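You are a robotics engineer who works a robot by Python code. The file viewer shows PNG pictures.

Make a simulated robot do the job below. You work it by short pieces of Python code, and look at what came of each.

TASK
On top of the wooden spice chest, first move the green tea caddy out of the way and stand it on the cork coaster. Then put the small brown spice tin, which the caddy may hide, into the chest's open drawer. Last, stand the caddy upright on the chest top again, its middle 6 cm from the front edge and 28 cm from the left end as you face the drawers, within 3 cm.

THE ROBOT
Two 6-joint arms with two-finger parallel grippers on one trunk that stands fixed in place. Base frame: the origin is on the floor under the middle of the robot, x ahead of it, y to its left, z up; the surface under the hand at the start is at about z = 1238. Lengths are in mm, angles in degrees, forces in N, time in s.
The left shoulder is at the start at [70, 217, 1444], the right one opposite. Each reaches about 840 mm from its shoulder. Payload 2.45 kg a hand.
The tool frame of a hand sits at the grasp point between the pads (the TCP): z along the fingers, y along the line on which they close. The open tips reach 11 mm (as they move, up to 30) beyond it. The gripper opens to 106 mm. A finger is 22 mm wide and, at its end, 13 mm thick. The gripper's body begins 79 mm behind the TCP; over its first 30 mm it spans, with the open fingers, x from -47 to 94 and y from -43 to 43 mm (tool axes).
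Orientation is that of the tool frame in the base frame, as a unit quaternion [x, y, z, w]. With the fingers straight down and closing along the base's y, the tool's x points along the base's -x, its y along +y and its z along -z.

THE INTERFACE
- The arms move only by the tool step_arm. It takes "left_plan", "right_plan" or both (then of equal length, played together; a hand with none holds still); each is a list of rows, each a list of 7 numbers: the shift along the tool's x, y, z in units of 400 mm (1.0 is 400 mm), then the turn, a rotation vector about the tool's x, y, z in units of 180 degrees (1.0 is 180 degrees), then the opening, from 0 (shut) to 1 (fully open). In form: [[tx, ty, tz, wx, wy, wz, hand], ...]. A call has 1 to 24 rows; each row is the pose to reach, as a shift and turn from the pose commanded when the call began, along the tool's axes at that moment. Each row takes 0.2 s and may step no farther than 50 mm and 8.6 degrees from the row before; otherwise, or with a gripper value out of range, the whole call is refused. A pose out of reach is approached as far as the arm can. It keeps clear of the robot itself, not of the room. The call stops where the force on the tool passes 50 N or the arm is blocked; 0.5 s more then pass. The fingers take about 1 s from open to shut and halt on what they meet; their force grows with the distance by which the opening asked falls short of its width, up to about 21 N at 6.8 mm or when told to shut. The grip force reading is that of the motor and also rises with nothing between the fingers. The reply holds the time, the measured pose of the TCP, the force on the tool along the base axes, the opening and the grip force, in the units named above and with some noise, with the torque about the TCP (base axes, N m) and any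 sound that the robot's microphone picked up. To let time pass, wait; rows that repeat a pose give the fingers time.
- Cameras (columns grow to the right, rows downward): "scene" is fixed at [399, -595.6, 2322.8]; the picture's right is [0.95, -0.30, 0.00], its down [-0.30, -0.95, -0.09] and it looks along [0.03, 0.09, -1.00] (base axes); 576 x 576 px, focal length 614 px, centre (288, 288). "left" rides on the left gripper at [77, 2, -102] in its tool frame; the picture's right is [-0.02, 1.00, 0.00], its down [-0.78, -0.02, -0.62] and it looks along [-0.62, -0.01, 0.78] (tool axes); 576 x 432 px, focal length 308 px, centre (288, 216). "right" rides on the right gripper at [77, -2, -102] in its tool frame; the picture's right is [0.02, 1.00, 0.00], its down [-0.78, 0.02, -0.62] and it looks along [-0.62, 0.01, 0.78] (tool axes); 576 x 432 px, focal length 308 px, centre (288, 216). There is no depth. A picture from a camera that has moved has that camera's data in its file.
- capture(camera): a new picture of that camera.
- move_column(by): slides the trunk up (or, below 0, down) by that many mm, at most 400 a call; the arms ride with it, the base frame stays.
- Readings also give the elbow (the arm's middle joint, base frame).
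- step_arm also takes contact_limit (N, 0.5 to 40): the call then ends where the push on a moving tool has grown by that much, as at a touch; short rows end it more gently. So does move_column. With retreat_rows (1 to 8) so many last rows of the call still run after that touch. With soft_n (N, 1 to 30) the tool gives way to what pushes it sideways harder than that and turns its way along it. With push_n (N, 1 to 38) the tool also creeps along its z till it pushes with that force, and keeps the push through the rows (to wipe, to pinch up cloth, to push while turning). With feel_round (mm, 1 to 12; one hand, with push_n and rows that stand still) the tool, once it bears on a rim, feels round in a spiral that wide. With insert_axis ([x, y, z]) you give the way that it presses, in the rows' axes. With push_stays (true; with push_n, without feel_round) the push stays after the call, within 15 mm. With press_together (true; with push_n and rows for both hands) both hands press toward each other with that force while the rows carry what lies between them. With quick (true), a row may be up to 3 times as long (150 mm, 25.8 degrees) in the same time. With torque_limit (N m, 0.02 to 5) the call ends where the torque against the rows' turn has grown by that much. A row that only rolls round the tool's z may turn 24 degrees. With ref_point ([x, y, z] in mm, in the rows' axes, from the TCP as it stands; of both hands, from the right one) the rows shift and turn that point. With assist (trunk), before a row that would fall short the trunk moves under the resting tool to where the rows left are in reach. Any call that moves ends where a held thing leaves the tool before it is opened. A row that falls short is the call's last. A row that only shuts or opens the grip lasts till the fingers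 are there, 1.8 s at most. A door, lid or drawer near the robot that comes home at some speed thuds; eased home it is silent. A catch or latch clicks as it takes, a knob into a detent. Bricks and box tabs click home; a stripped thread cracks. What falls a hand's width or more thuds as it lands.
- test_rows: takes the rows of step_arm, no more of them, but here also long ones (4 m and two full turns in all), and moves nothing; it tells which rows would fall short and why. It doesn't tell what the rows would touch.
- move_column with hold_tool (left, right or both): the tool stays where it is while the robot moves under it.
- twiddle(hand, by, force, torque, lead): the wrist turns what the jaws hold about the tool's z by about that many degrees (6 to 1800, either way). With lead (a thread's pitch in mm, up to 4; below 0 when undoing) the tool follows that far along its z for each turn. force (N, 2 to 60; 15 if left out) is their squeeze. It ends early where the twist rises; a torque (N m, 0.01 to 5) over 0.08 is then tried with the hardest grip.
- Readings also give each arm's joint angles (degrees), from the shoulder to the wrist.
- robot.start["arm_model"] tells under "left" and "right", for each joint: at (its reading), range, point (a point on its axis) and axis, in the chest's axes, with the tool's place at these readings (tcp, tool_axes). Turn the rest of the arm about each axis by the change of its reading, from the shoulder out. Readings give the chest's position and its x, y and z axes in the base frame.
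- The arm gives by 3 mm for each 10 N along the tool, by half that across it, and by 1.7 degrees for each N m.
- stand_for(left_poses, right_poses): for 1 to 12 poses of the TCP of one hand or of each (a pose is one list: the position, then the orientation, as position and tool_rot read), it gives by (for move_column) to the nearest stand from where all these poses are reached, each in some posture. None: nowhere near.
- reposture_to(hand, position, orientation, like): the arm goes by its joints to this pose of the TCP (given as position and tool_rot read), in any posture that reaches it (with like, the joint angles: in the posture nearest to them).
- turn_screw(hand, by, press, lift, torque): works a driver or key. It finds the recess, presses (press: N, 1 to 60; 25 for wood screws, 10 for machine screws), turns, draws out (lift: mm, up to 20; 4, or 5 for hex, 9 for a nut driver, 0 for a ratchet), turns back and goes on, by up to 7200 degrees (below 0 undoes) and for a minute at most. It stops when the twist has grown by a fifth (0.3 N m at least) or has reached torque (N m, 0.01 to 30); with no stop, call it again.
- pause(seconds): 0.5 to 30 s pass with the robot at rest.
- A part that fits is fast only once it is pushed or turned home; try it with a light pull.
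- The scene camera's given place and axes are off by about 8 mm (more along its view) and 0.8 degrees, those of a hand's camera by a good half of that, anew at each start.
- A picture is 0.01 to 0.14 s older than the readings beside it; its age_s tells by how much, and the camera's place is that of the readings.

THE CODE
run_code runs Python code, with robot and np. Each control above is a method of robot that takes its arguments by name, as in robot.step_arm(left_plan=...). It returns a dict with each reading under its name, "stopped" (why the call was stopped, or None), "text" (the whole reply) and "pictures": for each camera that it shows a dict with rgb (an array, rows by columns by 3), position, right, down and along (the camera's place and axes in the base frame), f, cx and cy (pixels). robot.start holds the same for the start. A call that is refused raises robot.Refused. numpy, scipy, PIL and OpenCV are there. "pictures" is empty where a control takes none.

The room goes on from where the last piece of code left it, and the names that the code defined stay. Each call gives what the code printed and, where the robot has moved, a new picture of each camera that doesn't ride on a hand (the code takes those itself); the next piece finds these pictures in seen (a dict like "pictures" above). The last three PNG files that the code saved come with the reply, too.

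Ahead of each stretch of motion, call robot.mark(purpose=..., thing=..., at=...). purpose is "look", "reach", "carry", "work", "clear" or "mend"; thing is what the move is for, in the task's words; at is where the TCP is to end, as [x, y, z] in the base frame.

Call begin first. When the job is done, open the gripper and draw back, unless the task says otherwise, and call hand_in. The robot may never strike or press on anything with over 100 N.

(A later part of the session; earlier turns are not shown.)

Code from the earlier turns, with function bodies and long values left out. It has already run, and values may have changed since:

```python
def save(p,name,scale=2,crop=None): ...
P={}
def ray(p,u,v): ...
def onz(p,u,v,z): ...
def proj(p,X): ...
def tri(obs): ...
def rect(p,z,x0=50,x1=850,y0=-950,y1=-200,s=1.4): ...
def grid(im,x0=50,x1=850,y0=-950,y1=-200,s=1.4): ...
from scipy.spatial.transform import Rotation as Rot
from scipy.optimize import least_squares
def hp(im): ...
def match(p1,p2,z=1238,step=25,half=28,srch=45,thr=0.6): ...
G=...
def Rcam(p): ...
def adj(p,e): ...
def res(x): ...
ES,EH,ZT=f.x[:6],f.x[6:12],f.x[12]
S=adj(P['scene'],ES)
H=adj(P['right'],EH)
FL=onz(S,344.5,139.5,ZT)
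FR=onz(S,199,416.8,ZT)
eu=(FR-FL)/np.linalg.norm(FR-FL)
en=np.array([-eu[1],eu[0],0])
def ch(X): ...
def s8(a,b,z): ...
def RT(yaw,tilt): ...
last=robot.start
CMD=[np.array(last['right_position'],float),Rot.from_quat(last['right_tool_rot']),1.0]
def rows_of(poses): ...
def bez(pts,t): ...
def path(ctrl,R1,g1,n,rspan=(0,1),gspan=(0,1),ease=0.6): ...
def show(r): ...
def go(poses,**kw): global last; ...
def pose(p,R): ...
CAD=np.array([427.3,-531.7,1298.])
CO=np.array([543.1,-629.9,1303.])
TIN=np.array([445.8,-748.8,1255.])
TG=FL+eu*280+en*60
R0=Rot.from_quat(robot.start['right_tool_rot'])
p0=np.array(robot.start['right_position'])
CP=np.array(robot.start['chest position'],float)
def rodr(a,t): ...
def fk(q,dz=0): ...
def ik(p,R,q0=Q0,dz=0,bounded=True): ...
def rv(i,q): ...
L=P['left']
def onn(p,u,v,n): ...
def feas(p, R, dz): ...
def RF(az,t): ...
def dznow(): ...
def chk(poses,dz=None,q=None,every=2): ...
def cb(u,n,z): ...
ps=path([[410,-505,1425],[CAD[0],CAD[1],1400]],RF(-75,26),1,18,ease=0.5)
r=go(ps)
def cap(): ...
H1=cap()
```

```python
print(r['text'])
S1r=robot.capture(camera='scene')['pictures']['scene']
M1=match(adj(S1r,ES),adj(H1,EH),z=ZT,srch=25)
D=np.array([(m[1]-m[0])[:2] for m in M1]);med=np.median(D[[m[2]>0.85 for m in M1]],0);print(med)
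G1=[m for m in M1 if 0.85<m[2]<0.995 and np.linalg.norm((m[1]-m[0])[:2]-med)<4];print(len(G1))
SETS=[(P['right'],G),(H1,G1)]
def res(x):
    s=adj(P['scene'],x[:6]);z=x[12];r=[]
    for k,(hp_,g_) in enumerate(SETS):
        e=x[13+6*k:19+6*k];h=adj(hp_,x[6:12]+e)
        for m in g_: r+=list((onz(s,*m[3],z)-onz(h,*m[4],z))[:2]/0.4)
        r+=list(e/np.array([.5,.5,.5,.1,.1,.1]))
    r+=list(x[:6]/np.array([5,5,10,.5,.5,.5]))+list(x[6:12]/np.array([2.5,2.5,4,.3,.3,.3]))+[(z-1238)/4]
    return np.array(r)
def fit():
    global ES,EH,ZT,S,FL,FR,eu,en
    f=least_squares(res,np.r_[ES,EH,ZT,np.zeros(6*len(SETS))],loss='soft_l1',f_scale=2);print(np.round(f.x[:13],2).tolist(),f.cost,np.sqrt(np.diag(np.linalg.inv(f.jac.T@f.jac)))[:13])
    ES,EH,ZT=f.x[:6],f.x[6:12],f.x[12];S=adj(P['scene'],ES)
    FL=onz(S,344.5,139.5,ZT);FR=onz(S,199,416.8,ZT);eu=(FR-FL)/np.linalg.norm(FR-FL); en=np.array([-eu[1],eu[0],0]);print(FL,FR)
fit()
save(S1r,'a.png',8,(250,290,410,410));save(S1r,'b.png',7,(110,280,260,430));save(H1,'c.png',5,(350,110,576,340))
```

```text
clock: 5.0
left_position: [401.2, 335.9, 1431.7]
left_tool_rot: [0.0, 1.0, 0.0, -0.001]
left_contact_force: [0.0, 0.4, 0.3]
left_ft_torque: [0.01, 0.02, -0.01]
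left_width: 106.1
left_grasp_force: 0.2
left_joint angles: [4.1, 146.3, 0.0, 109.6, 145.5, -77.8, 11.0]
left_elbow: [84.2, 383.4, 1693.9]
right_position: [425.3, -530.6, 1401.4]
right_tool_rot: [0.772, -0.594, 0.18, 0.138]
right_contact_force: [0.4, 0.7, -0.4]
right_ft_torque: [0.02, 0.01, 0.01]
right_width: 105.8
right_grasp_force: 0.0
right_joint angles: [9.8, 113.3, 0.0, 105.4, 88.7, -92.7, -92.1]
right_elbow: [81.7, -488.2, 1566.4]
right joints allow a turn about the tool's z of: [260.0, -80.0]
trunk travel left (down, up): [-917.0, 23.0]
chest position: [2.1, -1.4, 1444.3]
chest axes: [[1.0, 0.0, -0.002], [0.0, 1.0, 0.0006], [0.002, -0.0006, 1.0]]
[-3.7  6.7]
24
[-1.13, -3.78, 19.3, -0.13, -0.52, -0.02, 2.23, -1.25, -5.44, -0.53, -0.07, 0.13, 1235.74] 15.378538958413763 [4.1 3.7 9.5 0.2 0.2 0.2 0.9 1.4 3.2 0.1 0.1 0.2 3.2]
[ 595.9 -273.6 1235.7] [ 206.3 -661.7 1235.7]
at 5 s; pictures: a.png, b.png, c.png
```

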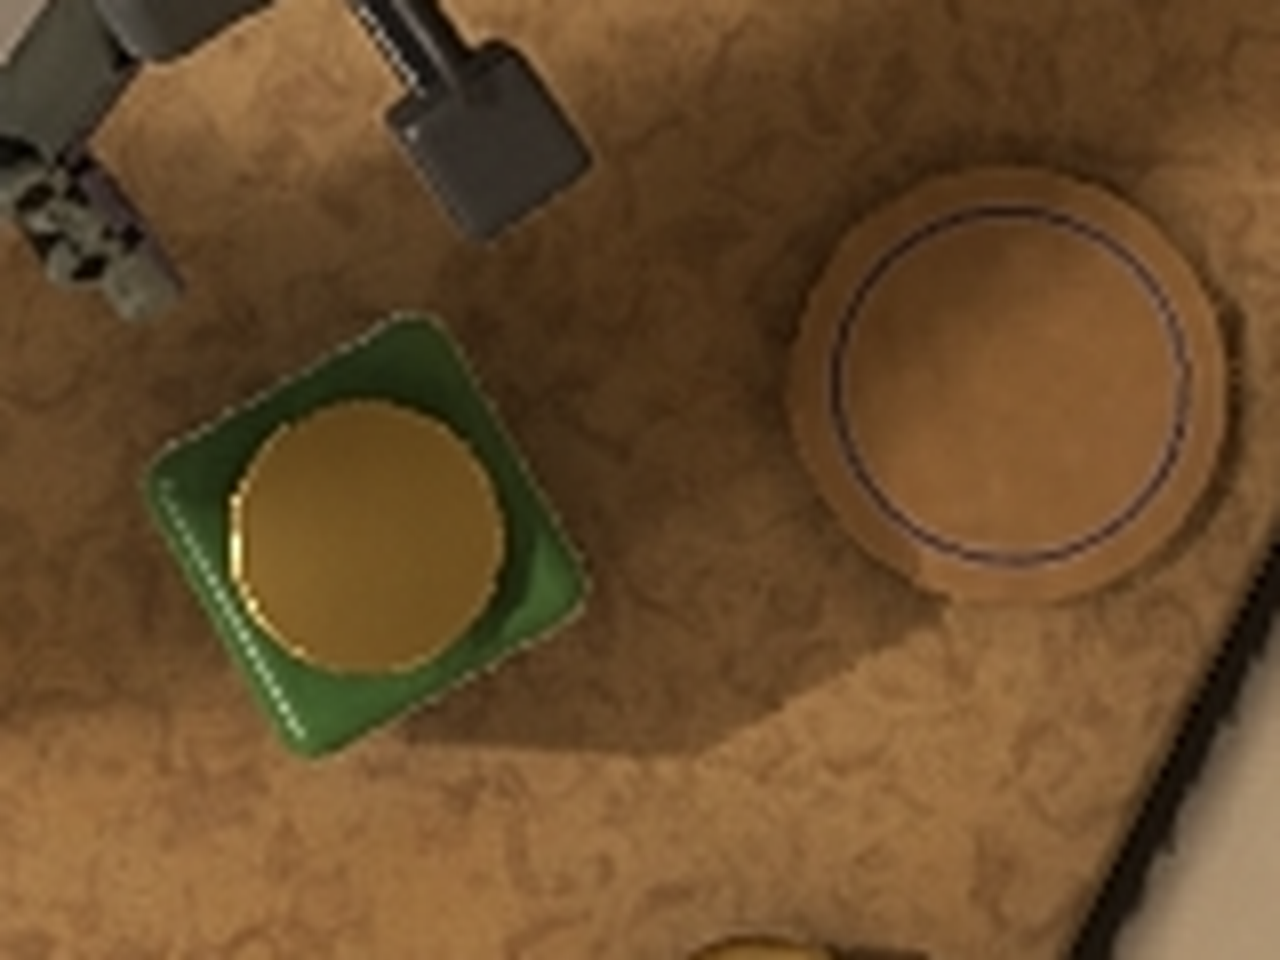

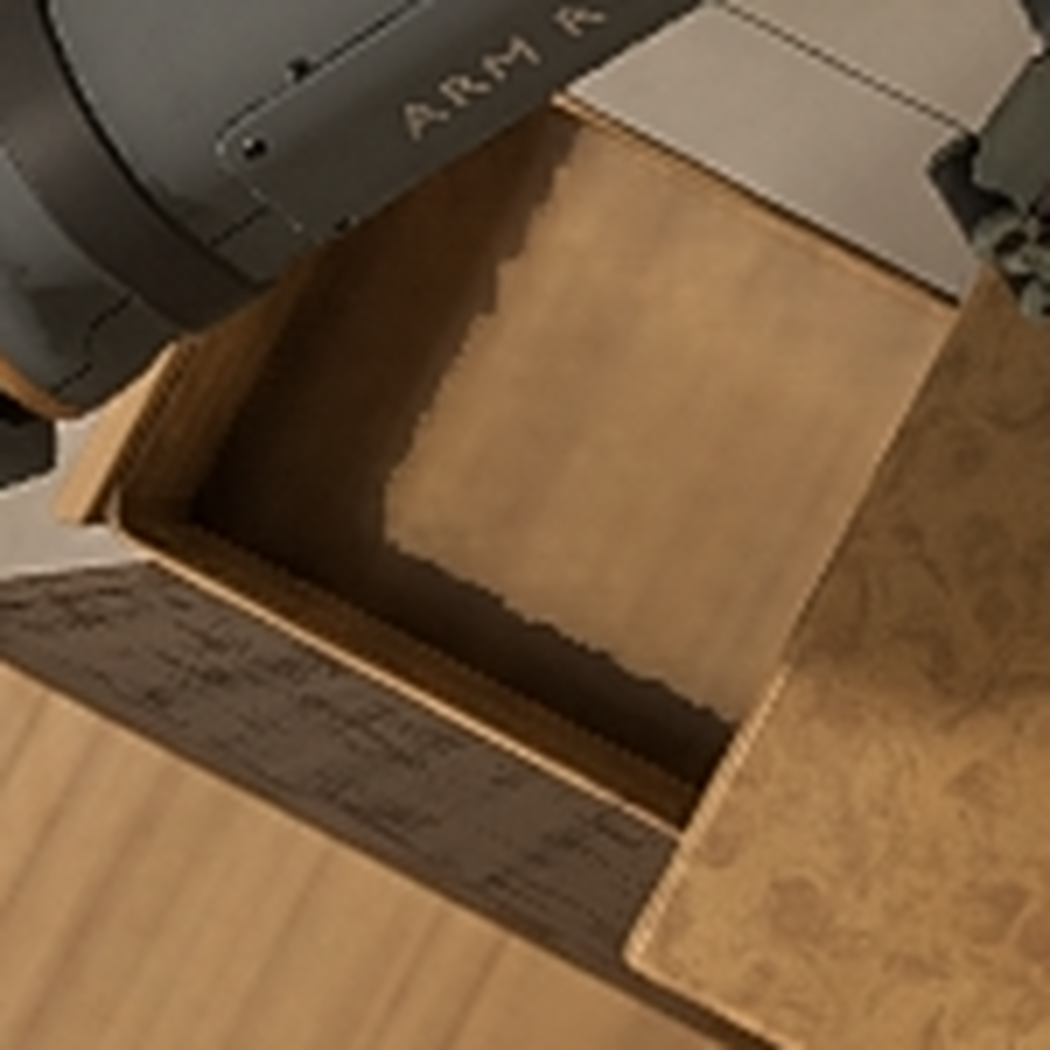

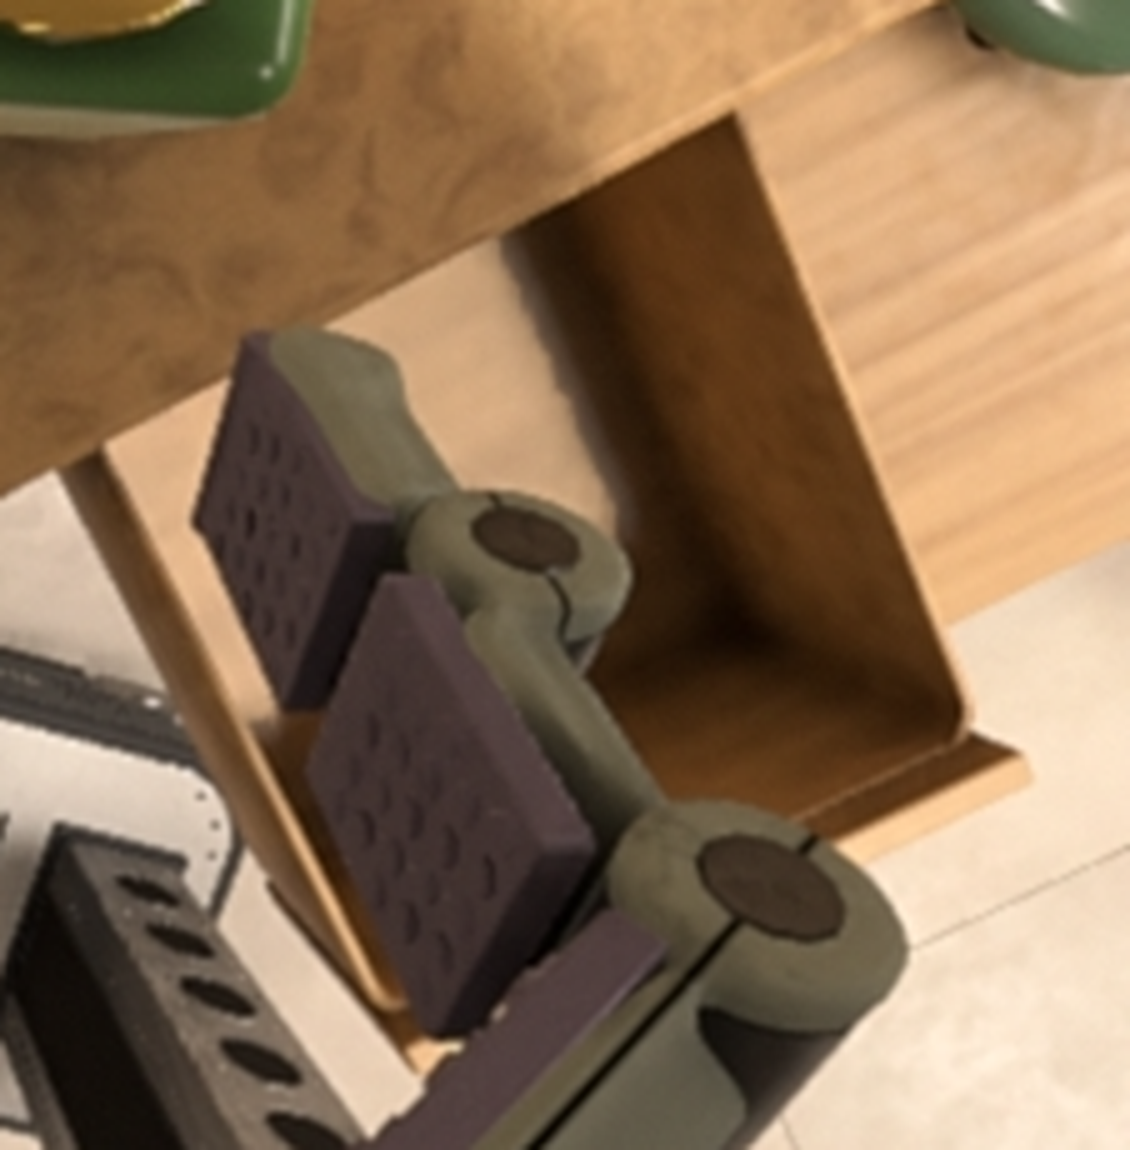

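```python
Ha=adj(H1,EH);H=adj(P['right'],EH)
lid,e=tri([(S,250+367/8,290+537/8),(Ha,738/2,137/2)]);print('lid',lid,e)
print('lid before',tri([(S,250+366/8,255+366/8),(H,100+452/5,60+581/5)]))
zb=lid[2]-17
def edge(p,a,b,z):
    A_,B_=onz(p,*a,z),onz(p,*b,z);d=B_-A_;print(round(np.degrees(np.arctan2(d[1],d[0])),1),A_,B_);return (A_+B_)/2
ms=[edge(S,(250+a[0]/8,290+a[1]/8),(250+b[0]/8,290+b[1]/8),zb) for a,b in [((160,455),(390,317)),((442,330),(582,565)),((575,610),(338,753)),((287,742),(145,503))]]
ex=np.array([np.cos(np.radians(13.5)),np.sin(np.radians(13.5)),0]);ey=np.array([-ex[1],ex[0],0])
print((ms[0]-ms[2])@ey,(ms[1]-ms[3])@ex,ex*((ms[1]+ms[3])@ex)/2+ey*((ms[0]+ms[2])@ey)/2)
m2=[edge(Ha,(650/2,23/2),(830/2,35/2),zb),edge(Ha,(847/2,55/2),(822/2,245/2),zb)];print(m2[0]@ey,ms[2]@ey,m2[1]@ex,ms[3]@ex)
for nm,a,b in [('front top outer corner',(55,520),(1032,778)),('front top inner corner',(88,523),(1020,752)),('side top corner',(120,524),(965,732)),('floor corner',(197,516),(738,628))]:
    X,e=tri([(S,110+a[0]/7,280+a[1]/7),(Ha,350+b[0]/5,110+b[1]/5)]);print(nm,ch(X),e)
print('left side',ch(onz(S,110+560/7,280+98/7,1180)),ch(onz(Ha,350+385/5,110+1005/5,1180)))
print('coaster',onz(S,250+1011/8,255+666/8,ZT+5),'ring by hand',[np.linalg.norm((onz(Ha,a/2,b/2,ZT+5)-onz(S,250+1011/8,255+666/8,ZT+5))) for a,b in [(283,50),(462,65),(375,157)]])
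print('tin',onz(S,345.9,423.8,ZT+31),tri([(S,305+39.3,385+25.5),(H,13.5,157)]))
save(H1,'a.png',6,(0,0,160,100))
```

```text
lid [ 396.2 -612.6 1339. ] [array([-0.1, -0. ]), array([-0., -0.])]
lid before (array([ 422.8, -528.5, 1334.2]), [array([-0.1,  0.3]), array([0.5, 0.3])])
13.2 [ 361.8 -585.1 1322. ] [ 413.8 -572.8 1322. ]
-76.9 [ 422.9 -578.4 1322. ] [ 435.2 -631.2 1322. ]
-166.8 [ 431.1 -639.2 1322. ] [ 377.8 -651.8 1322. ]
103.3 [ 368.8 -646.7 1322. ] [ 356.1 -593.2 1322. ]
68.60034923047584 68.27932565366197 [ 395.7 -612.3    0. ]
-167.5 [ 429.4 -640.5 1322. ] [ 375.4 -652.5 1322. ]
103.0 [ 368.4 -648.8 1322. ] [ 355.8 -594.  1322. ]
-722.5666863982658 -722.0778703101772 207.01019227968862 207.7108820806848
front top outer corner [ 525.4 -184.9 1200.2] [array([-0.1, -0.5]), array([ 0.4, -0.8])]
front top inner corner [ 522.5 -175.7 1203.2] [array([-0., -0.]), array([-0., -0.])]
side top corner [ 519.4 -171.2 1193.8] [array([-0.1, -0.6]), array([ 0.4, -0.9])]
floor corner [ 520.  -171.1 1113.2] [array([0. , 0.1]), array([-0. ,  0.1])]
left side [ 371.2 -124.4 1180. ] [ 374.  -180.4 1180. ]
coaster [ 538.  -626.1 1240.7] ring by hand [np.float64(37.929895702527396), np.float64(37.905430088873686), np.float64(37.60755806347071)]
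tin [ 441.7 -744.5 1266.7] (array([ 446.1, -723. , 1266.2]), [array([ 0., -0.]), array([-0. , -0.1])])
at 5 s; pictures: a.png
```

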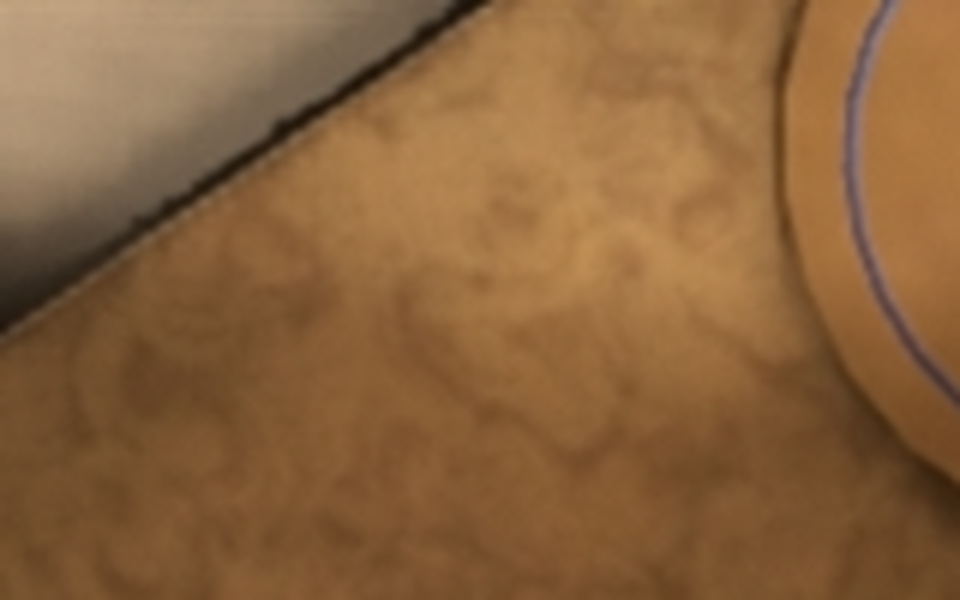

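```python
CAD=np.array([396.,-612.5,1302])
ps=path([[CAD[0]+0.5,CAD[1],1420]],RF(-76.8,26),1,6)
q=chk(ps,every=1);t=robot.test_rows(right_plan=rows_of(ps))['text'];print(t)
if 'every row' in t:
    robot.mark(purpose='reach',thing='green tea caddy',at=list(map(float,CAD)))
    r=go(ps);H2=cap();save(H2,'a.png')
    print(2*proj(adj(H2,EH),lid))
```

```text
0 [ 423.9 -540.7 1402.2] [ 11.  111.1   0.  104.   86.9 -94.4 -94. ] 0.0
1 [ 418.4 -555.  1405.8] [ 14.7 106.2   0.  102.6  82.6 -98.8 -96.7] 0.0
2 [ 411.9 -572.1 1410. ] [  20.2   99.4    0.   100.8   76.1 -105.  -100.7] 0.0
3 [ 405.4 -589.2 1414.2] [  28.3   90.     0.    98.4   66.1 -113.3 -106.6] 1.3
4 [ 399.9 -603.5 1417.8] [  29.1   90.     0.    95.9   65.1 -113.4 -109.2] 3.9
5 [ 396.5 -612.5 1420. ] [  29.7   90.     0.    94.2   64.4 -113.4 -110.9] 5.2
right hand would fall short: row 5, 6 (row 5: joint 5 at its end (1 is at the shoulder); short by 17.0 mm and 0.0 degrees; the last pose is in reach with the trunk moved by -50.0 mm; with assist the robot looks for a place from which the rows are in reach)
at 5 s; pictures: scene
```

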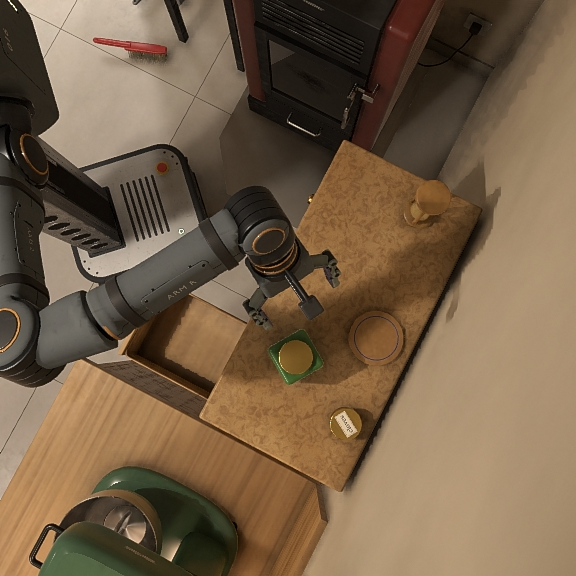

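```python
for dz in (-130,-150,-170):
    q,e=ik(CMD[0]-[4,0,-2],CMD[1],np.array(last['right_joint angles']),dz);print(dz,q,e)
    print('  grasp',ik(CAD-[4,0,-2],RF(-76.8,26),q,dz))
robot.mark(purpose='reach',thing='green tea caddy',at=list(map(float,CAD)))
last=robot.move_column(by=-150,hold_tool='right');show(last)
Rg=RF(-76.8,26);zt=Rg.apply([0,0,1])
ps=path([CAD-zt*115,CAD-zt*90,CAD],Rg,1,10,rspan=(0,.5))
q=chk(ps,every=1);t=robot.test_rows(right_plan=rows_of(ps))['text'];print(t)
H2=cap();save(H2,'a.png');print(2*proj(adj(H2,EH),lid))
```

```text
-130 [   4.6  138.9    0.    88.   113.8  -88.5 -107.3] 7.344551929960446e-13
  grasp (array([  31.5,   90. ,    0. ,   94.3,   64.2, -114.6, -111.7]), np.float64(0.5153587691442295))
-150 [   3.6  141.6    0.    84.4  116.7  -89.3 -110.1] 2.567336192907778e-13
  grasp (array([  20.3,  106.1,    0. ,   92.1,   80.6, -102.9, -108.5]), np.float64(3.6462748231862176e-11))
-170 [   2.5  144.1    0.    80.5  119.3  -90.4 -112.9] 2.1454178962511215e-11
  grasp (array([  16.4,  113.3,    0. ,   89.6,   87.6,  -99. , -109.4]), np.float64(2.13235850647257e-12))
stopped: None
{'clock': 7.8, 'right_position': [424.9, -529.9, 1401.6], 'right_tool_rot': [0.772, -0.594, 0.179, 0.138], 'right_contact_force': [0.4, -0.9, -0.5], 'right_ft_torque': [0.01, -0.02, 0.0], 'right_width': 105.8, 'right_grasp_force': 0.0, 'right_joint angles': [4.4, 141.5, 0.0, 84.9, 116.4, -89.6, -109.7], 'right_elbow': [80.1, -400.0, 1529.9], 'chest position': [2.0, 0.4, 1294.4]}
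0 [ 420.5 -536.8 1400.6] [   5.1  140.2    0.    84.9  115.2  -90.3 -110.1] 0.0
1 [ 410.6 -545.  1400.4] [   7.2  137.9    0.    85.6  112.7  -91.9 -110.2] 0.0
2 [ 399.8 -556.1 1396.3] [   9.9  134.5    0.    86.7  109.1  -93.9 -110. ] 0.0
3 [ 392.7 -568.3 1385. ] [  12.3  130.1    0.    88.   104.6  -95.6 -109.4] 0.0
4 [ 390.6 -579.  1369. ] [  13.8  125.6    0.    89.3  100.1  -96.9 -108.5] 0.0
5 [ 391.1 -588.2 1352. ] [  15.2  121.     0.    90.4   95.6  -98.  -108. ] 0.0
6 [ 392.4 -596.4 1335.7] [  16.5  116.6    0.    91.2   91.2  -99.2 -107.8] 0.0
7 [ 393.9 -603.3 1321.2] [  17.9  112.4    0.    91.7   87.  -100.5 -107.8] 0.0
8 [ 395.1 -608.9 1309.7] [  19.2  108.7    0.    92.    83.3 -101.8 -108.1] 0.0
9 [ 396.  -612.5 1302. ] [  20.3  106.1    0.    92.1   80.6 -103.  -108.5] 0.0
every row is in reach
[733.1 138.5]
at 8 s; pictures: scene, a.png
```

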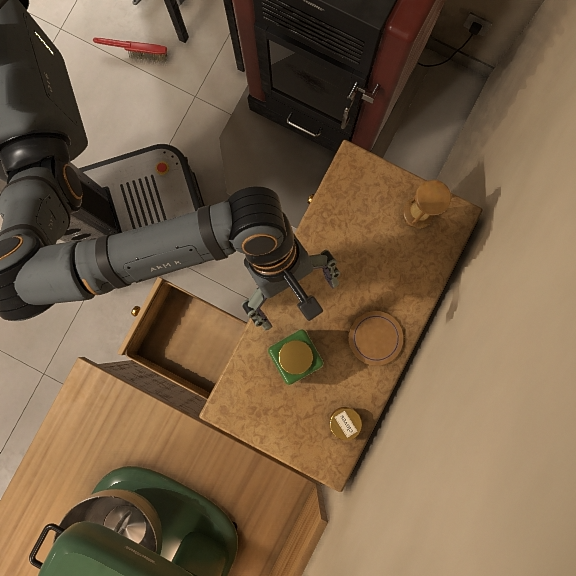

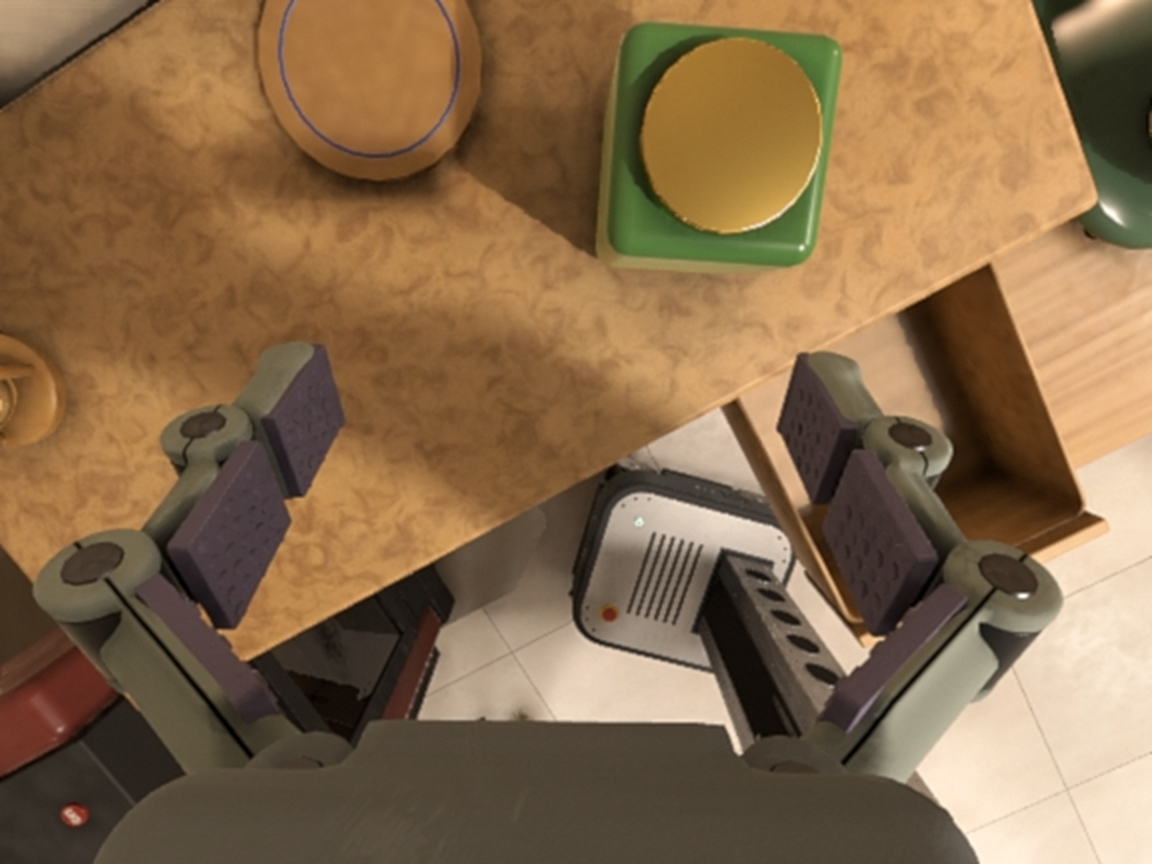

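```python
S2r=seen['scene']
r=go(ps);H3=cap();save(H3,'a.png');print(2*proj(adj(H3,EH),lid))
```

```text
stopped: None
{'clock': 10.4, 'right_position': [393.8, -612.1, 1304.7], 'right_tool_rot': [0.762, -0.607, 0.178, 0.138], 'right_contact_force': [0.1, 0.9, 0.9], 'right_ft_torque': [-0.01, 0.02, 0.02], 'right_width': 105.8, 'right_grasp_force': 0.1, 'right_joint angles': [21.2, 105.7, 0.0, 92.5, 80.2, -103.6, -108.2], 'right_elbow': [69.5, -503.1, 1378.6], 'chest position': [2.4, -1.2, 1294.0]}
[544.7 457.7]
at 10 s; pictures: scene, a.png
```

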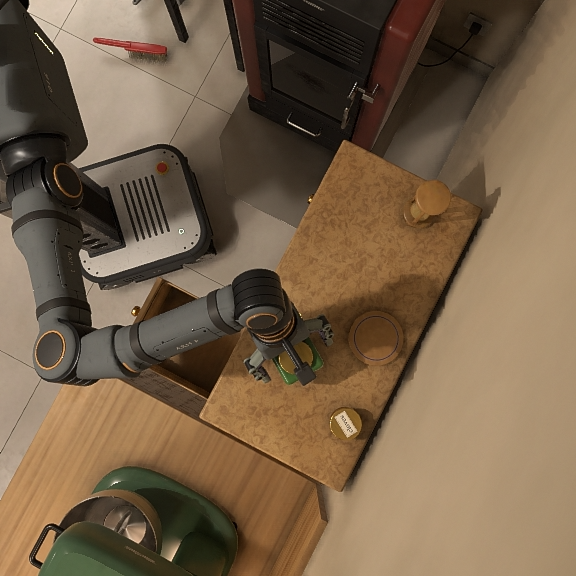

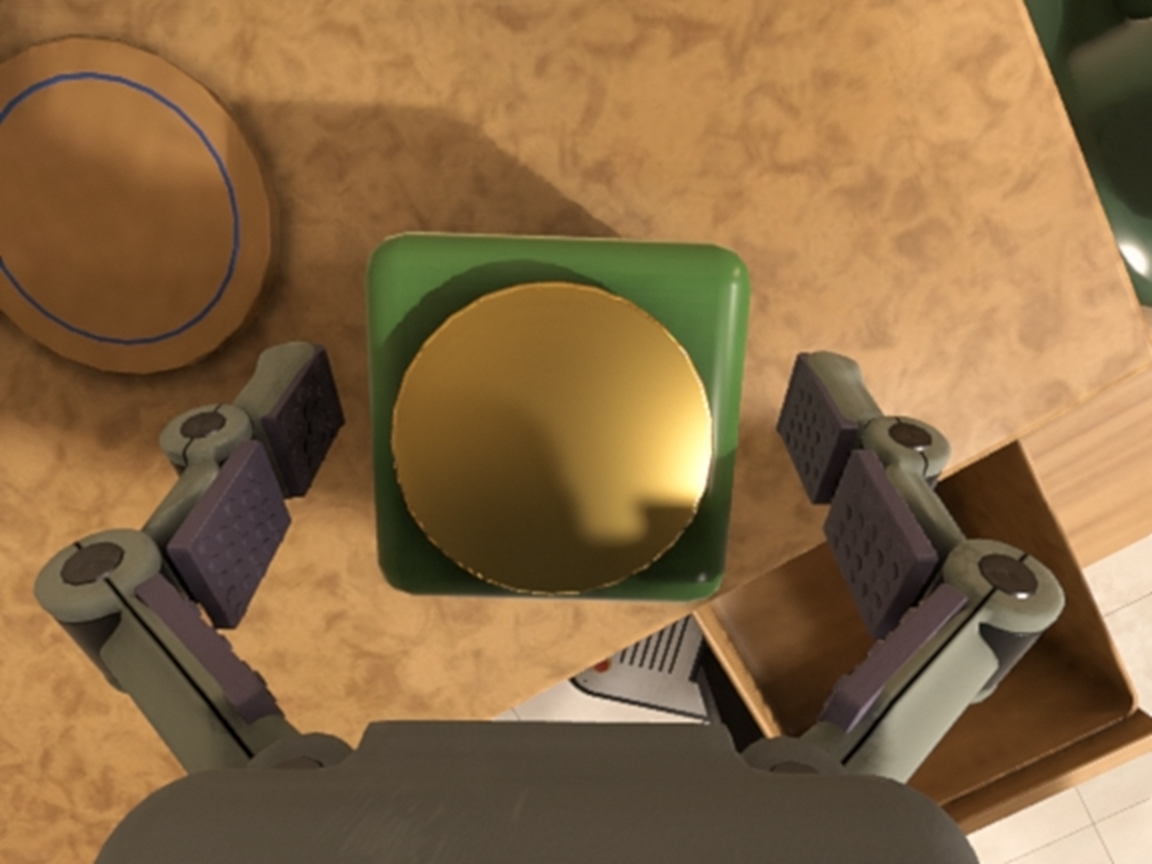

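```python
def sync():
    CMD[0]=np.array(last['right_position'],float);CMD[1]=Rot.from_quat(last['right_tool_rot'])
def addset(sr,h):
    M_=match(adj(sr,ES),adj(h,EH),z=ZT,srch=14,step=20,half=24)
    M_=[m for m in M_ if 0.82<m[2]<0.995 and 10<m[4][0]<566 and 10<m[4][1]<400]
    D=np.array([(m[1]-m[0])[:2] for m in M_]);med=np.median(D,0)
    g_=[m for m in M_ if np.linalg.norm((m[1]-m[0])[:2]-med)<3.5];print('med',med,len(g_));SETS.append((h,g_));fit()
sync()
r=go([(CMD[0],CMD[1],0.0)])
addset(P['scene'],H3)
H4=cap();save(H4,'a.png')
print(tri([(S,250+367/8,290+537/8),(adj(H1,EH),738/2,137/2),(adj(H3,EH),552/2,437/2)]))
print('coaster',onz(S,250+1011/8,255+666/8,ZT+5))
```

```text
stopped: None
{'clock': 11.7, 'right_position': [393.6, -612.1, 1304.8], 'right_tool_rot': [0.763, -0.607, 0.176, 0.138], 'right_contact_force': [0.1, 0.3, 0.4], 'right_mean force': [-0.1, 0.33, 0.09], 'right_ft_torque': [-0.01, -0.05, 0.02], 'right_width': 70.4, 'right_grasp_force': 21.3, 'right_joint angles': [21.0, 105.9, 0.0, 92.4, 80.4, -103.5, -108.2], 'right_elbow': [68.6, -501.1, 1383.6], 'chest position': [2.3, -1.0, 1293.9]}
med [-0.8 -1.5] 13
[-0.5, -4.39, 13.92, -0.19, -0.54, 0.01, 2.05, -1.28, -6.44, -0.51, -0.1, 0.16, 1235.01] 17.296575224260202 [4.  3.8 5.7 0.2 0.2 0.2 0.9 1.4 2.9 0.1 0.1 0.2 3.1]
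[ 596.9 -273.  1235. ] [ 204.9 -663.1 1235. ]
(array([ 395.8, -614.4, 1333.5]), [array([-0.1,  0.4]), array([-0.9,  0.1]), array([0.3, 1.5])])
coaster [ 538.6 -627.4 1240. ]
at 12 s; pictures: scene, a.png
```

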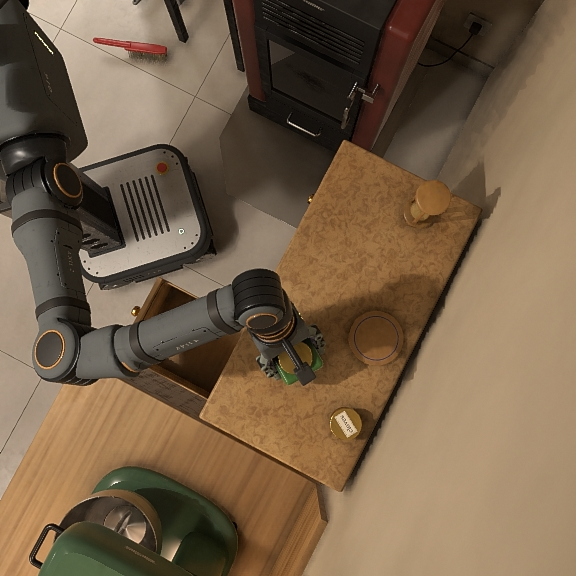

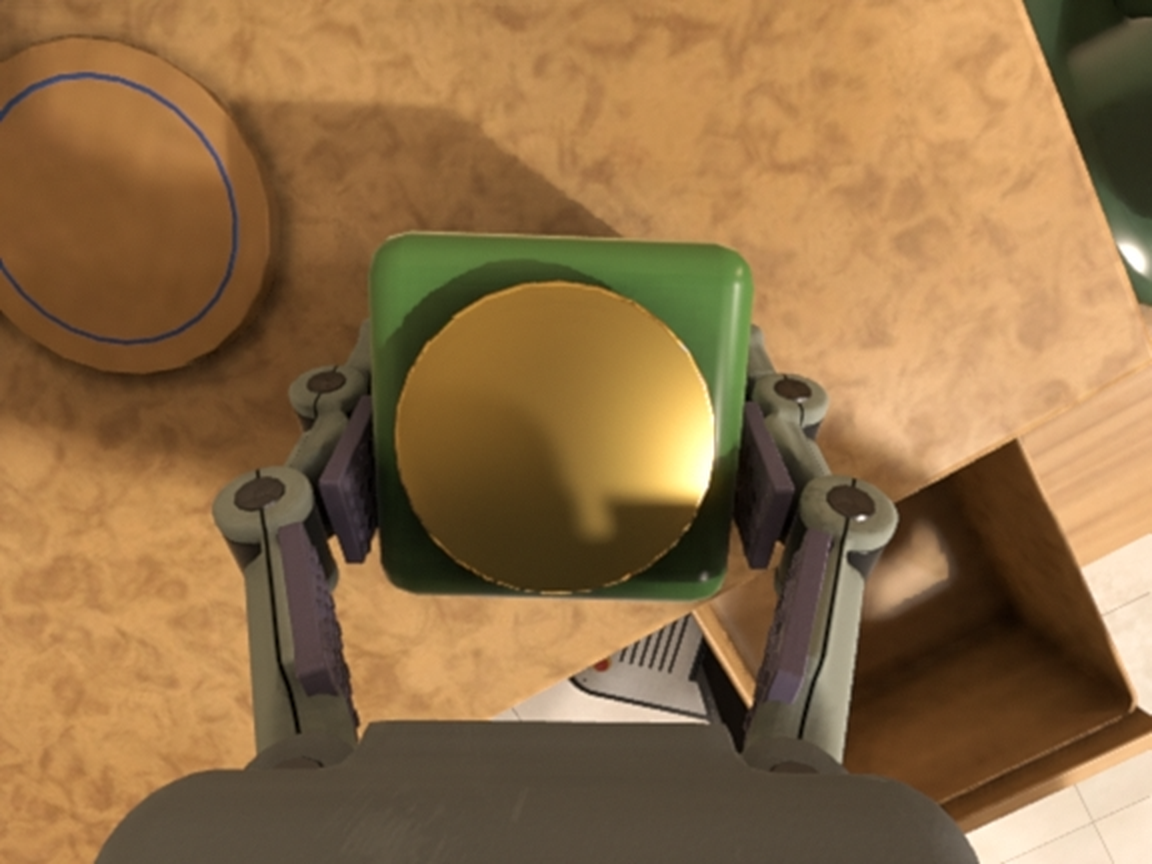

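```python
sync();PG=CMD[0].copy();RG_=CMD[1]
Rc=Rot.from_euler('z',20,degrees=True)*RG_
CO=np.array([536.4,-625.8,1319.])
ps=path([PG+[0,0,48],CO+[0,0,40],CO],Rc,0,11,rspan=(.15,.85))
t=robot.test_rows(right_plan=rows_of(ps))['text'];print(t)
if 'every row' in t:
    robot.mark(purpose='carry',thing='green tea caddy',at=[536.4,-625.8,1310.])
    r=go(ps);H5=cap();save(H5,'a.png')
```

```text
every row is in reach

stopped: None
{'clock': 15.2, 'right_position': [536.3, -625.8, 1318.4], 'right_tool_rot': [0.856, -0.467, 0.197, 0.107], 'right_contact_force': [0.9, 0.2, -2.2], 'right_ft_torque': [0.02, 0.0, -0.02], 'right_width': 70.4, 'right_grasp_force': 21.0, 'right_joint angles': [-23.4, 138.1, 0.0, 58.6, 125.9, -70.3, -140.4], 'right_elbow': [187.7, -414.6, 1484.1], 'chest position': [2.6, -1.8, 1293.4]}
at 15 s; pictures: scene, a.png
```

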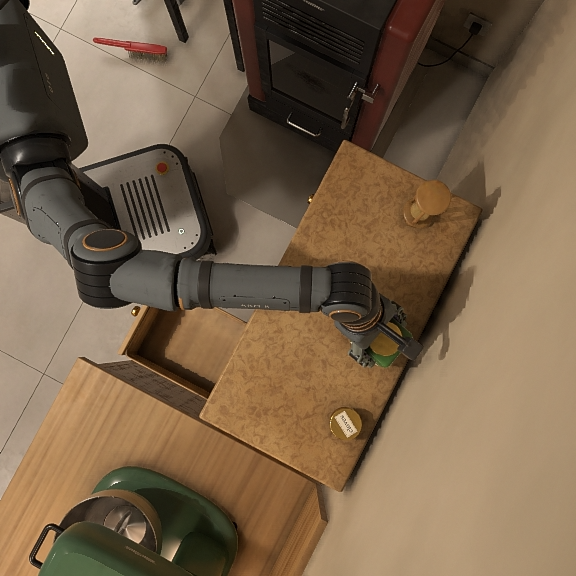

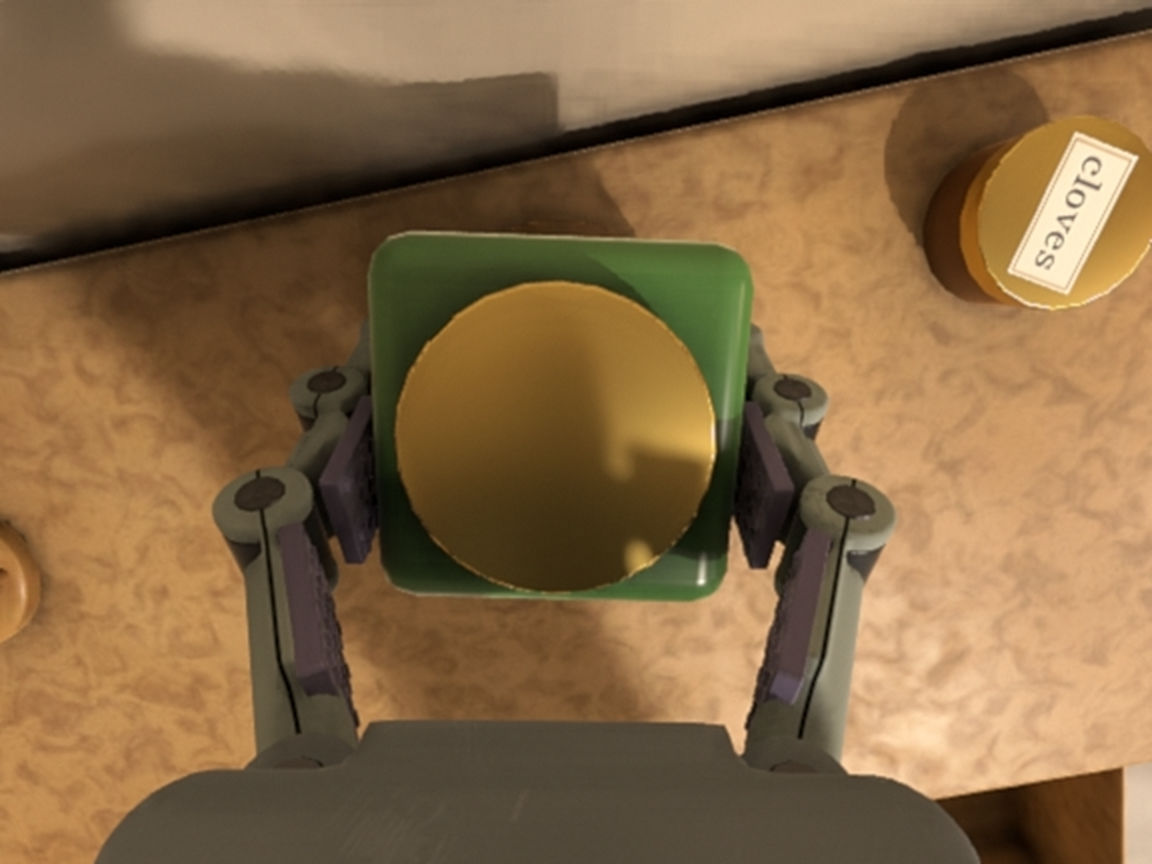

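```python
def down(d,step=3,g=None):
    n=int(np.ceil(d/step));return [(CMD[0]-[0,0,d*k/n],CMD[1],CMD[2]) for k in range(1,n+1)]
r=go(down(15,2.5),contact_limit=3)
H5a=adj(H5,EH)
for a,b in [((393,255),(1007,272)),((293,325),(1068,294)),((425,532),(1139,156)),((527,463),(1075,131))]:
    print(tri([(S,305+a[0]/10,385+a[1]/10),(H5a,b[0]/2,b[1]/2)]))
pts=np.array([onz(H5a,a/2,b/2,ZT+32) for a,b in [(977,228),(990,175),(1030,132),(1085,115),(1135,135),(1148,252),(1105,295),(1055,308),(1000,283)]])
def circ(pts):
    f=least_squares(lambda x:np.linalg.norm(pts[:,:2]-x[:2],axis=1)-x[2],np.r_[pts.mean(0)[:2],25]);return f.x,f.fun
print(circ(pts),onz(S,345.9,423.8,ZT+32))
```

```text
clock: 16.7
left_position: [402.6, 336.7, 1281.8]
left_tool_rot: [0.0, 1.0, 0.0, -0.001]
left_contact_force: [0.0, 0.4, -0.2]
left_ft_torque: [0.01, 0.0, 0.01]
left_width: 106.1
left_grasp_force: 0.0
left_joint angles: [4.2, 146.3, 0.0, 109.7, 145.5, -77.8, 11.0]
left_elbow: [80.2, 384.1, 1543.8]
right_position: [535.9, -624.6, 1310.5]
right_tool_rot: [0.856, -0.467, 0.197, 0.107]
right_contact_force: [0.2, -0.1, -1.7]
right_ft_torque: [0.03, 0.0, -0.02]
right_width: 70.4
right_grasp_force: 20.8
right_joint angles: [-23.4, 137.7, 0.0, 59.5, 125.5, -69.6, -139.8]
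right_elbow: [182.9, -417.2, 1486.6]
right joints allow a turn about the tool's z of: [310.0, -30.0]
trunk travel left (down, up): [-767.0, 173.0]
chest position: [2.8, -1.6, 1293.4]
chest axes: [[1.0, 0.0, -0.0026], [0.0, 1.0, 0.0007], [0.0026, -0.0007, 1.0]]
stopped in row 5 (right hand): the force on the tool changed by as much as was asked; the commanded pose now lies on the row's line, as far along as the tool got
stopped: stopped in row 5 (right hand): the force on the tool changed by as much as was asked; the commanded pose now lies on the row's line, as far along as the tool got
{'clock': 16.7, 'right_position': [535.9, -624.6, 1310.5], 'right_tool_rot': [0.856, -0.467, 0.197, 0.107], 'right_contact_force': [0.2, -0.1, -1.7], 'right_ft_torque': [0.03, 0.0, -0.02], 'right_width': 70.4, 'right_grasp_force': 20.8, 'right_joint angles': [-23.4, 137.7, 0.0, 59.5, 125.5, -69.6, -139.8], 'right_elbow': [182.9, -417.2, 1486.6], 'chest position': [2.8, -1.6, 1293.4]}
(array([ 446.3, -725.6, 1260.6]), [array([0. , 0.1]), array([-0. ,  0.2])])
(array([ 426.5, -731.4, 1260.3]), [array([-0.1, -0. ]), array([ 0.1, -0.1])])
(array([ 437. , -770.6, 1260.8]), [array([-0.1, -0. ]), array([ 0.1, -0.1])])
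(array([ 456.9, -765. , 1260.9]), [array([-0.,  0.]), array([0.1, 0.1])])
(array([ 445.9, -744.5,   25.8]), array([ 0.1,  0.5,  0.2, -0.1, -0.7,  0.4,  0.4, -0.2, -0.7])) [ 441.7 -746.3 1267. ]
at 17 s; pictures: scene
```

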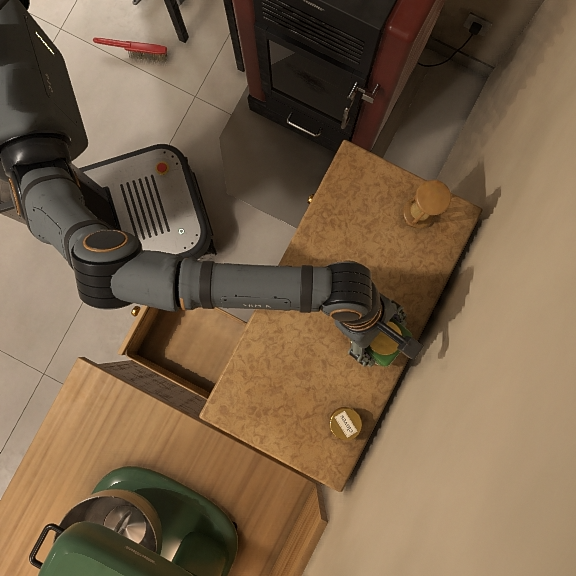

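```python
PC=CMD[0].copy();RC=CMD[1]
Hn=adj(P['right'],EH)
def tool_pt(uv,x,p=Hn):
    o,d=ray(p,uv[0]/2,uv[1]/2);o=R0.inv().apply(o-p0);d=R0.inv().apply(d);return o+d*(x-o[0])/d[0]
for p in (P['right'],Hn):
  for uv in [(203,427),(908,435),(326,381),(792,388),(92,562),(1008,574),(259,492),(851,501),(325,345),(800,352)]: print(uv,tool_pt(uv,11,p))
for uv in [(250+490/8,290+243/8),(250+593/8,290+160/8)]:
    X=onz(S,*uv,1535)-[425.3,-530.6,1401.4];print('cam corner fwd',X@[np.cos(np.radians(-75)),np.sin(np.radians(-75)),0],X@[np.cos(np.radians(15)),np.sin(np.radians(15)),0])
TIN=np.array([441.8,-747.5,1250.]);print(ch(TIN),ch(onz(S,341.5,492,ZT)))
Rt=RF(-52,27);zt=Rt.apply([0,0,1])
TP=TIN-zt*15;TP[2]=1266;print(TP)
UP=TP+[0,0,80]
ps=path([PC+[-20,30,95],PC+[-45,10,110],UP+[0,20,40],UP],Rt,0.72,13,rspan=(.3,.9),gspan=(.55,1))
q=chk(ps,every=1);print(robot.test_rows(right_plan=rows_of(ps))['text'])
```

```text
(203, 427) [ 11.  -64.9 -17.7]
(908, 435) [ 11.   57.4 -17. ]
(326, 381) [ 11.  -48.5  -3. ]
(792, 388) [11.  40.9 -2.9]
(92, 562) [ 11.  -65.8 -47.2]
(1008, 574) [ 11.   58.3 -47.3]
(259, 492) [ 11.  -49.  -33.4]
(851, 501) [ 11.   41.6 -33.6]
(325, 345) [ 11.  -52.9  10.3]
(800, 352) [11.  46.3 10.6]
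(203, 427) [ 11.  -67.4 -16.9]
(908, 435) [ 11.   62.8 -16.8]
(326, 381) [ 11.  -49.7  -1.6]
(792, 388) [11.  45.3 -1.9]
(92, 562) [ 11.  -68.6 -48.2]
(1008, 574) [ 11.   64.  -48.7]
(259, 492) [ 11.  -50.5 -33.6]
(851, 501) [ 11.   46.1 -34.2]
(325, 345) [ 11.  -54.3  12.4]
(800, 352) [11.  50.9 12.1]
cam corner fwd 40.02530886279882 -6.493766490945248
cam corner fwd 37.80809805999348 14.274141571131068
[ 444.6  226.9 1250. ] [ 551.9  275.6 1235. ]
[ 437.6 -742.1 1266. ]
0 [ 533.8 -621.7 1319.9] [ -22.5  138.1    0.    59.4  125.7  -70.8 -140. ] 0.0
1 [ 530.5 -618.1 1333.4] [ -21.5  138.9    0.    59.   126.1  -72.3 -140.4] 0.0
2 [ 525.4 -614.6 1350.3] [ -20.2  139.8    0.    58.2  126.7  -74.3 -141.2] 0.0
3 [ 517.5 -613.5 1369.5] [ -18.8  140.5    0.    56.9  127.1  -76.6 -142.4] 0.0
4 [ 505.1 -619.8 1387.3] [ -17.   140.2    0.    55.3  126.7  -78.9 -144.8] 0.0
5 [ 490.  -635.9 1395.9] [ -15.1  138.4    0.    53.8  125.2  -80.2 -148. ] 0.0
6 [ 476.2 -656.  1395.7] [ -13.6  135.9    0.    52.5  123.2  -80.6 -151.3] 0.0
7 [ 464.5 -676.3 1390.7] [ -12.7  133.3    0.    51.   121.4  -80.5 -154.5] 0.0
8 [ 454.8 -695.5 1383.1] [ -12.2  130.9    0.    49.5  120.   -80.1 -157.6] 0.0
9 [ 447.  -712.6 1374. ] [ -12.1  128.8    0.    48.   118.9  -79.4 -160.4] 0.0
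10 [ 441.5 -726.6 1364.1] [ -12.2  126.9    0.    46.7  118.2  -78.6 -162.7] 0.0
11 [ 438.4 -736.6 1354.3] [ -12.8  125.6    0.    45.8  117.8  -77.8 -163.8] 0.0
12 [ 437.6 -742.1 1346. ] [ -13.1  124.7    0.    45.7  117.4  -77.  -164.1] 0.0
every row is in reach
at 17 s; pictures: scene
```

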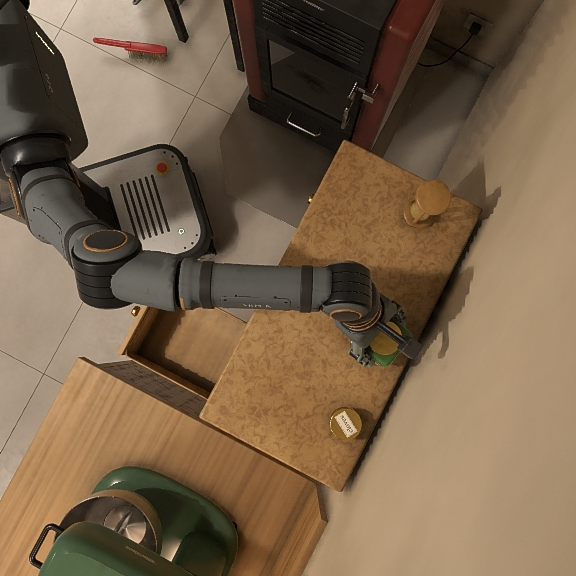

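```python
TP=TIN-zt*17;TP[2]=1269;UP=TP+[0,0,78]
robot.mark(purpose='clear',thing='green tea caddy',at=list(map(float,PC)))
r=go([(CMD[0],CMD[1],0.92)])
ps=path([PC+[-20,30,95],PC+[-45,10,115],UP+[0,20,45],UP],Rt,0.75,12,rspan=(.3,.9),gspan=(.6,1))
if r['right_width']>90:
    robot.mark(purpose='reach',thing='small brown spice tin',at=list(map(float,TP)))
    r=go(ps);H6=cap();save(H6,'a.png');print(2*proj(adj(H6,EH),[TIN[0],TIN[1],1263]))
```

```text
stopped: None
{'clock': 17.4, 'right_position': [535.3, -625.8, 1312.4], 'right_tool_rot': [0.856, -0.466, 0.197, 0.107], 'right_contact_force': [0.1, 0.1, 0.1], 'right_mean force': [-0.2, 0.08, -0.35], 'right_ft_torque': [-0.05, 0.02, 0.02], 'right_width': 97.5, 'right_grasp_force': 0.0, 'right_joint angles': [-23.2, 137.6, 0.0, 59.7, 125.2, -69.6, -139.7], 'right_elbow': [184.7, -416.4, 1487.5], 'chest position': [2.5, -1.4, 1293.5]}

stopped: None
{'clock': 20.4, 'right_position': [436.1, -742.3, 1349.5], 'right_tool_rot': [0.875, -0.425, 0.209, 0.105], 'right_contact_force': [0.2, 0.0, 0.4], 'right_ft_torque': [0.02, 0.01, -0.02], 'right_width': 80.8, 'right_grasp_force': 0.0, 'right_joint angles': [-12.5, 124.7, 0.0, 46.0, 116.9, -77.2, -164.2], 'right_elbow': [136.2, -461.8, 1453.8], 'chest position': [2.1, -1.9, 1293.5]}
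[562.7 354.3]
at 20 s; pictures: scene, a.png
```

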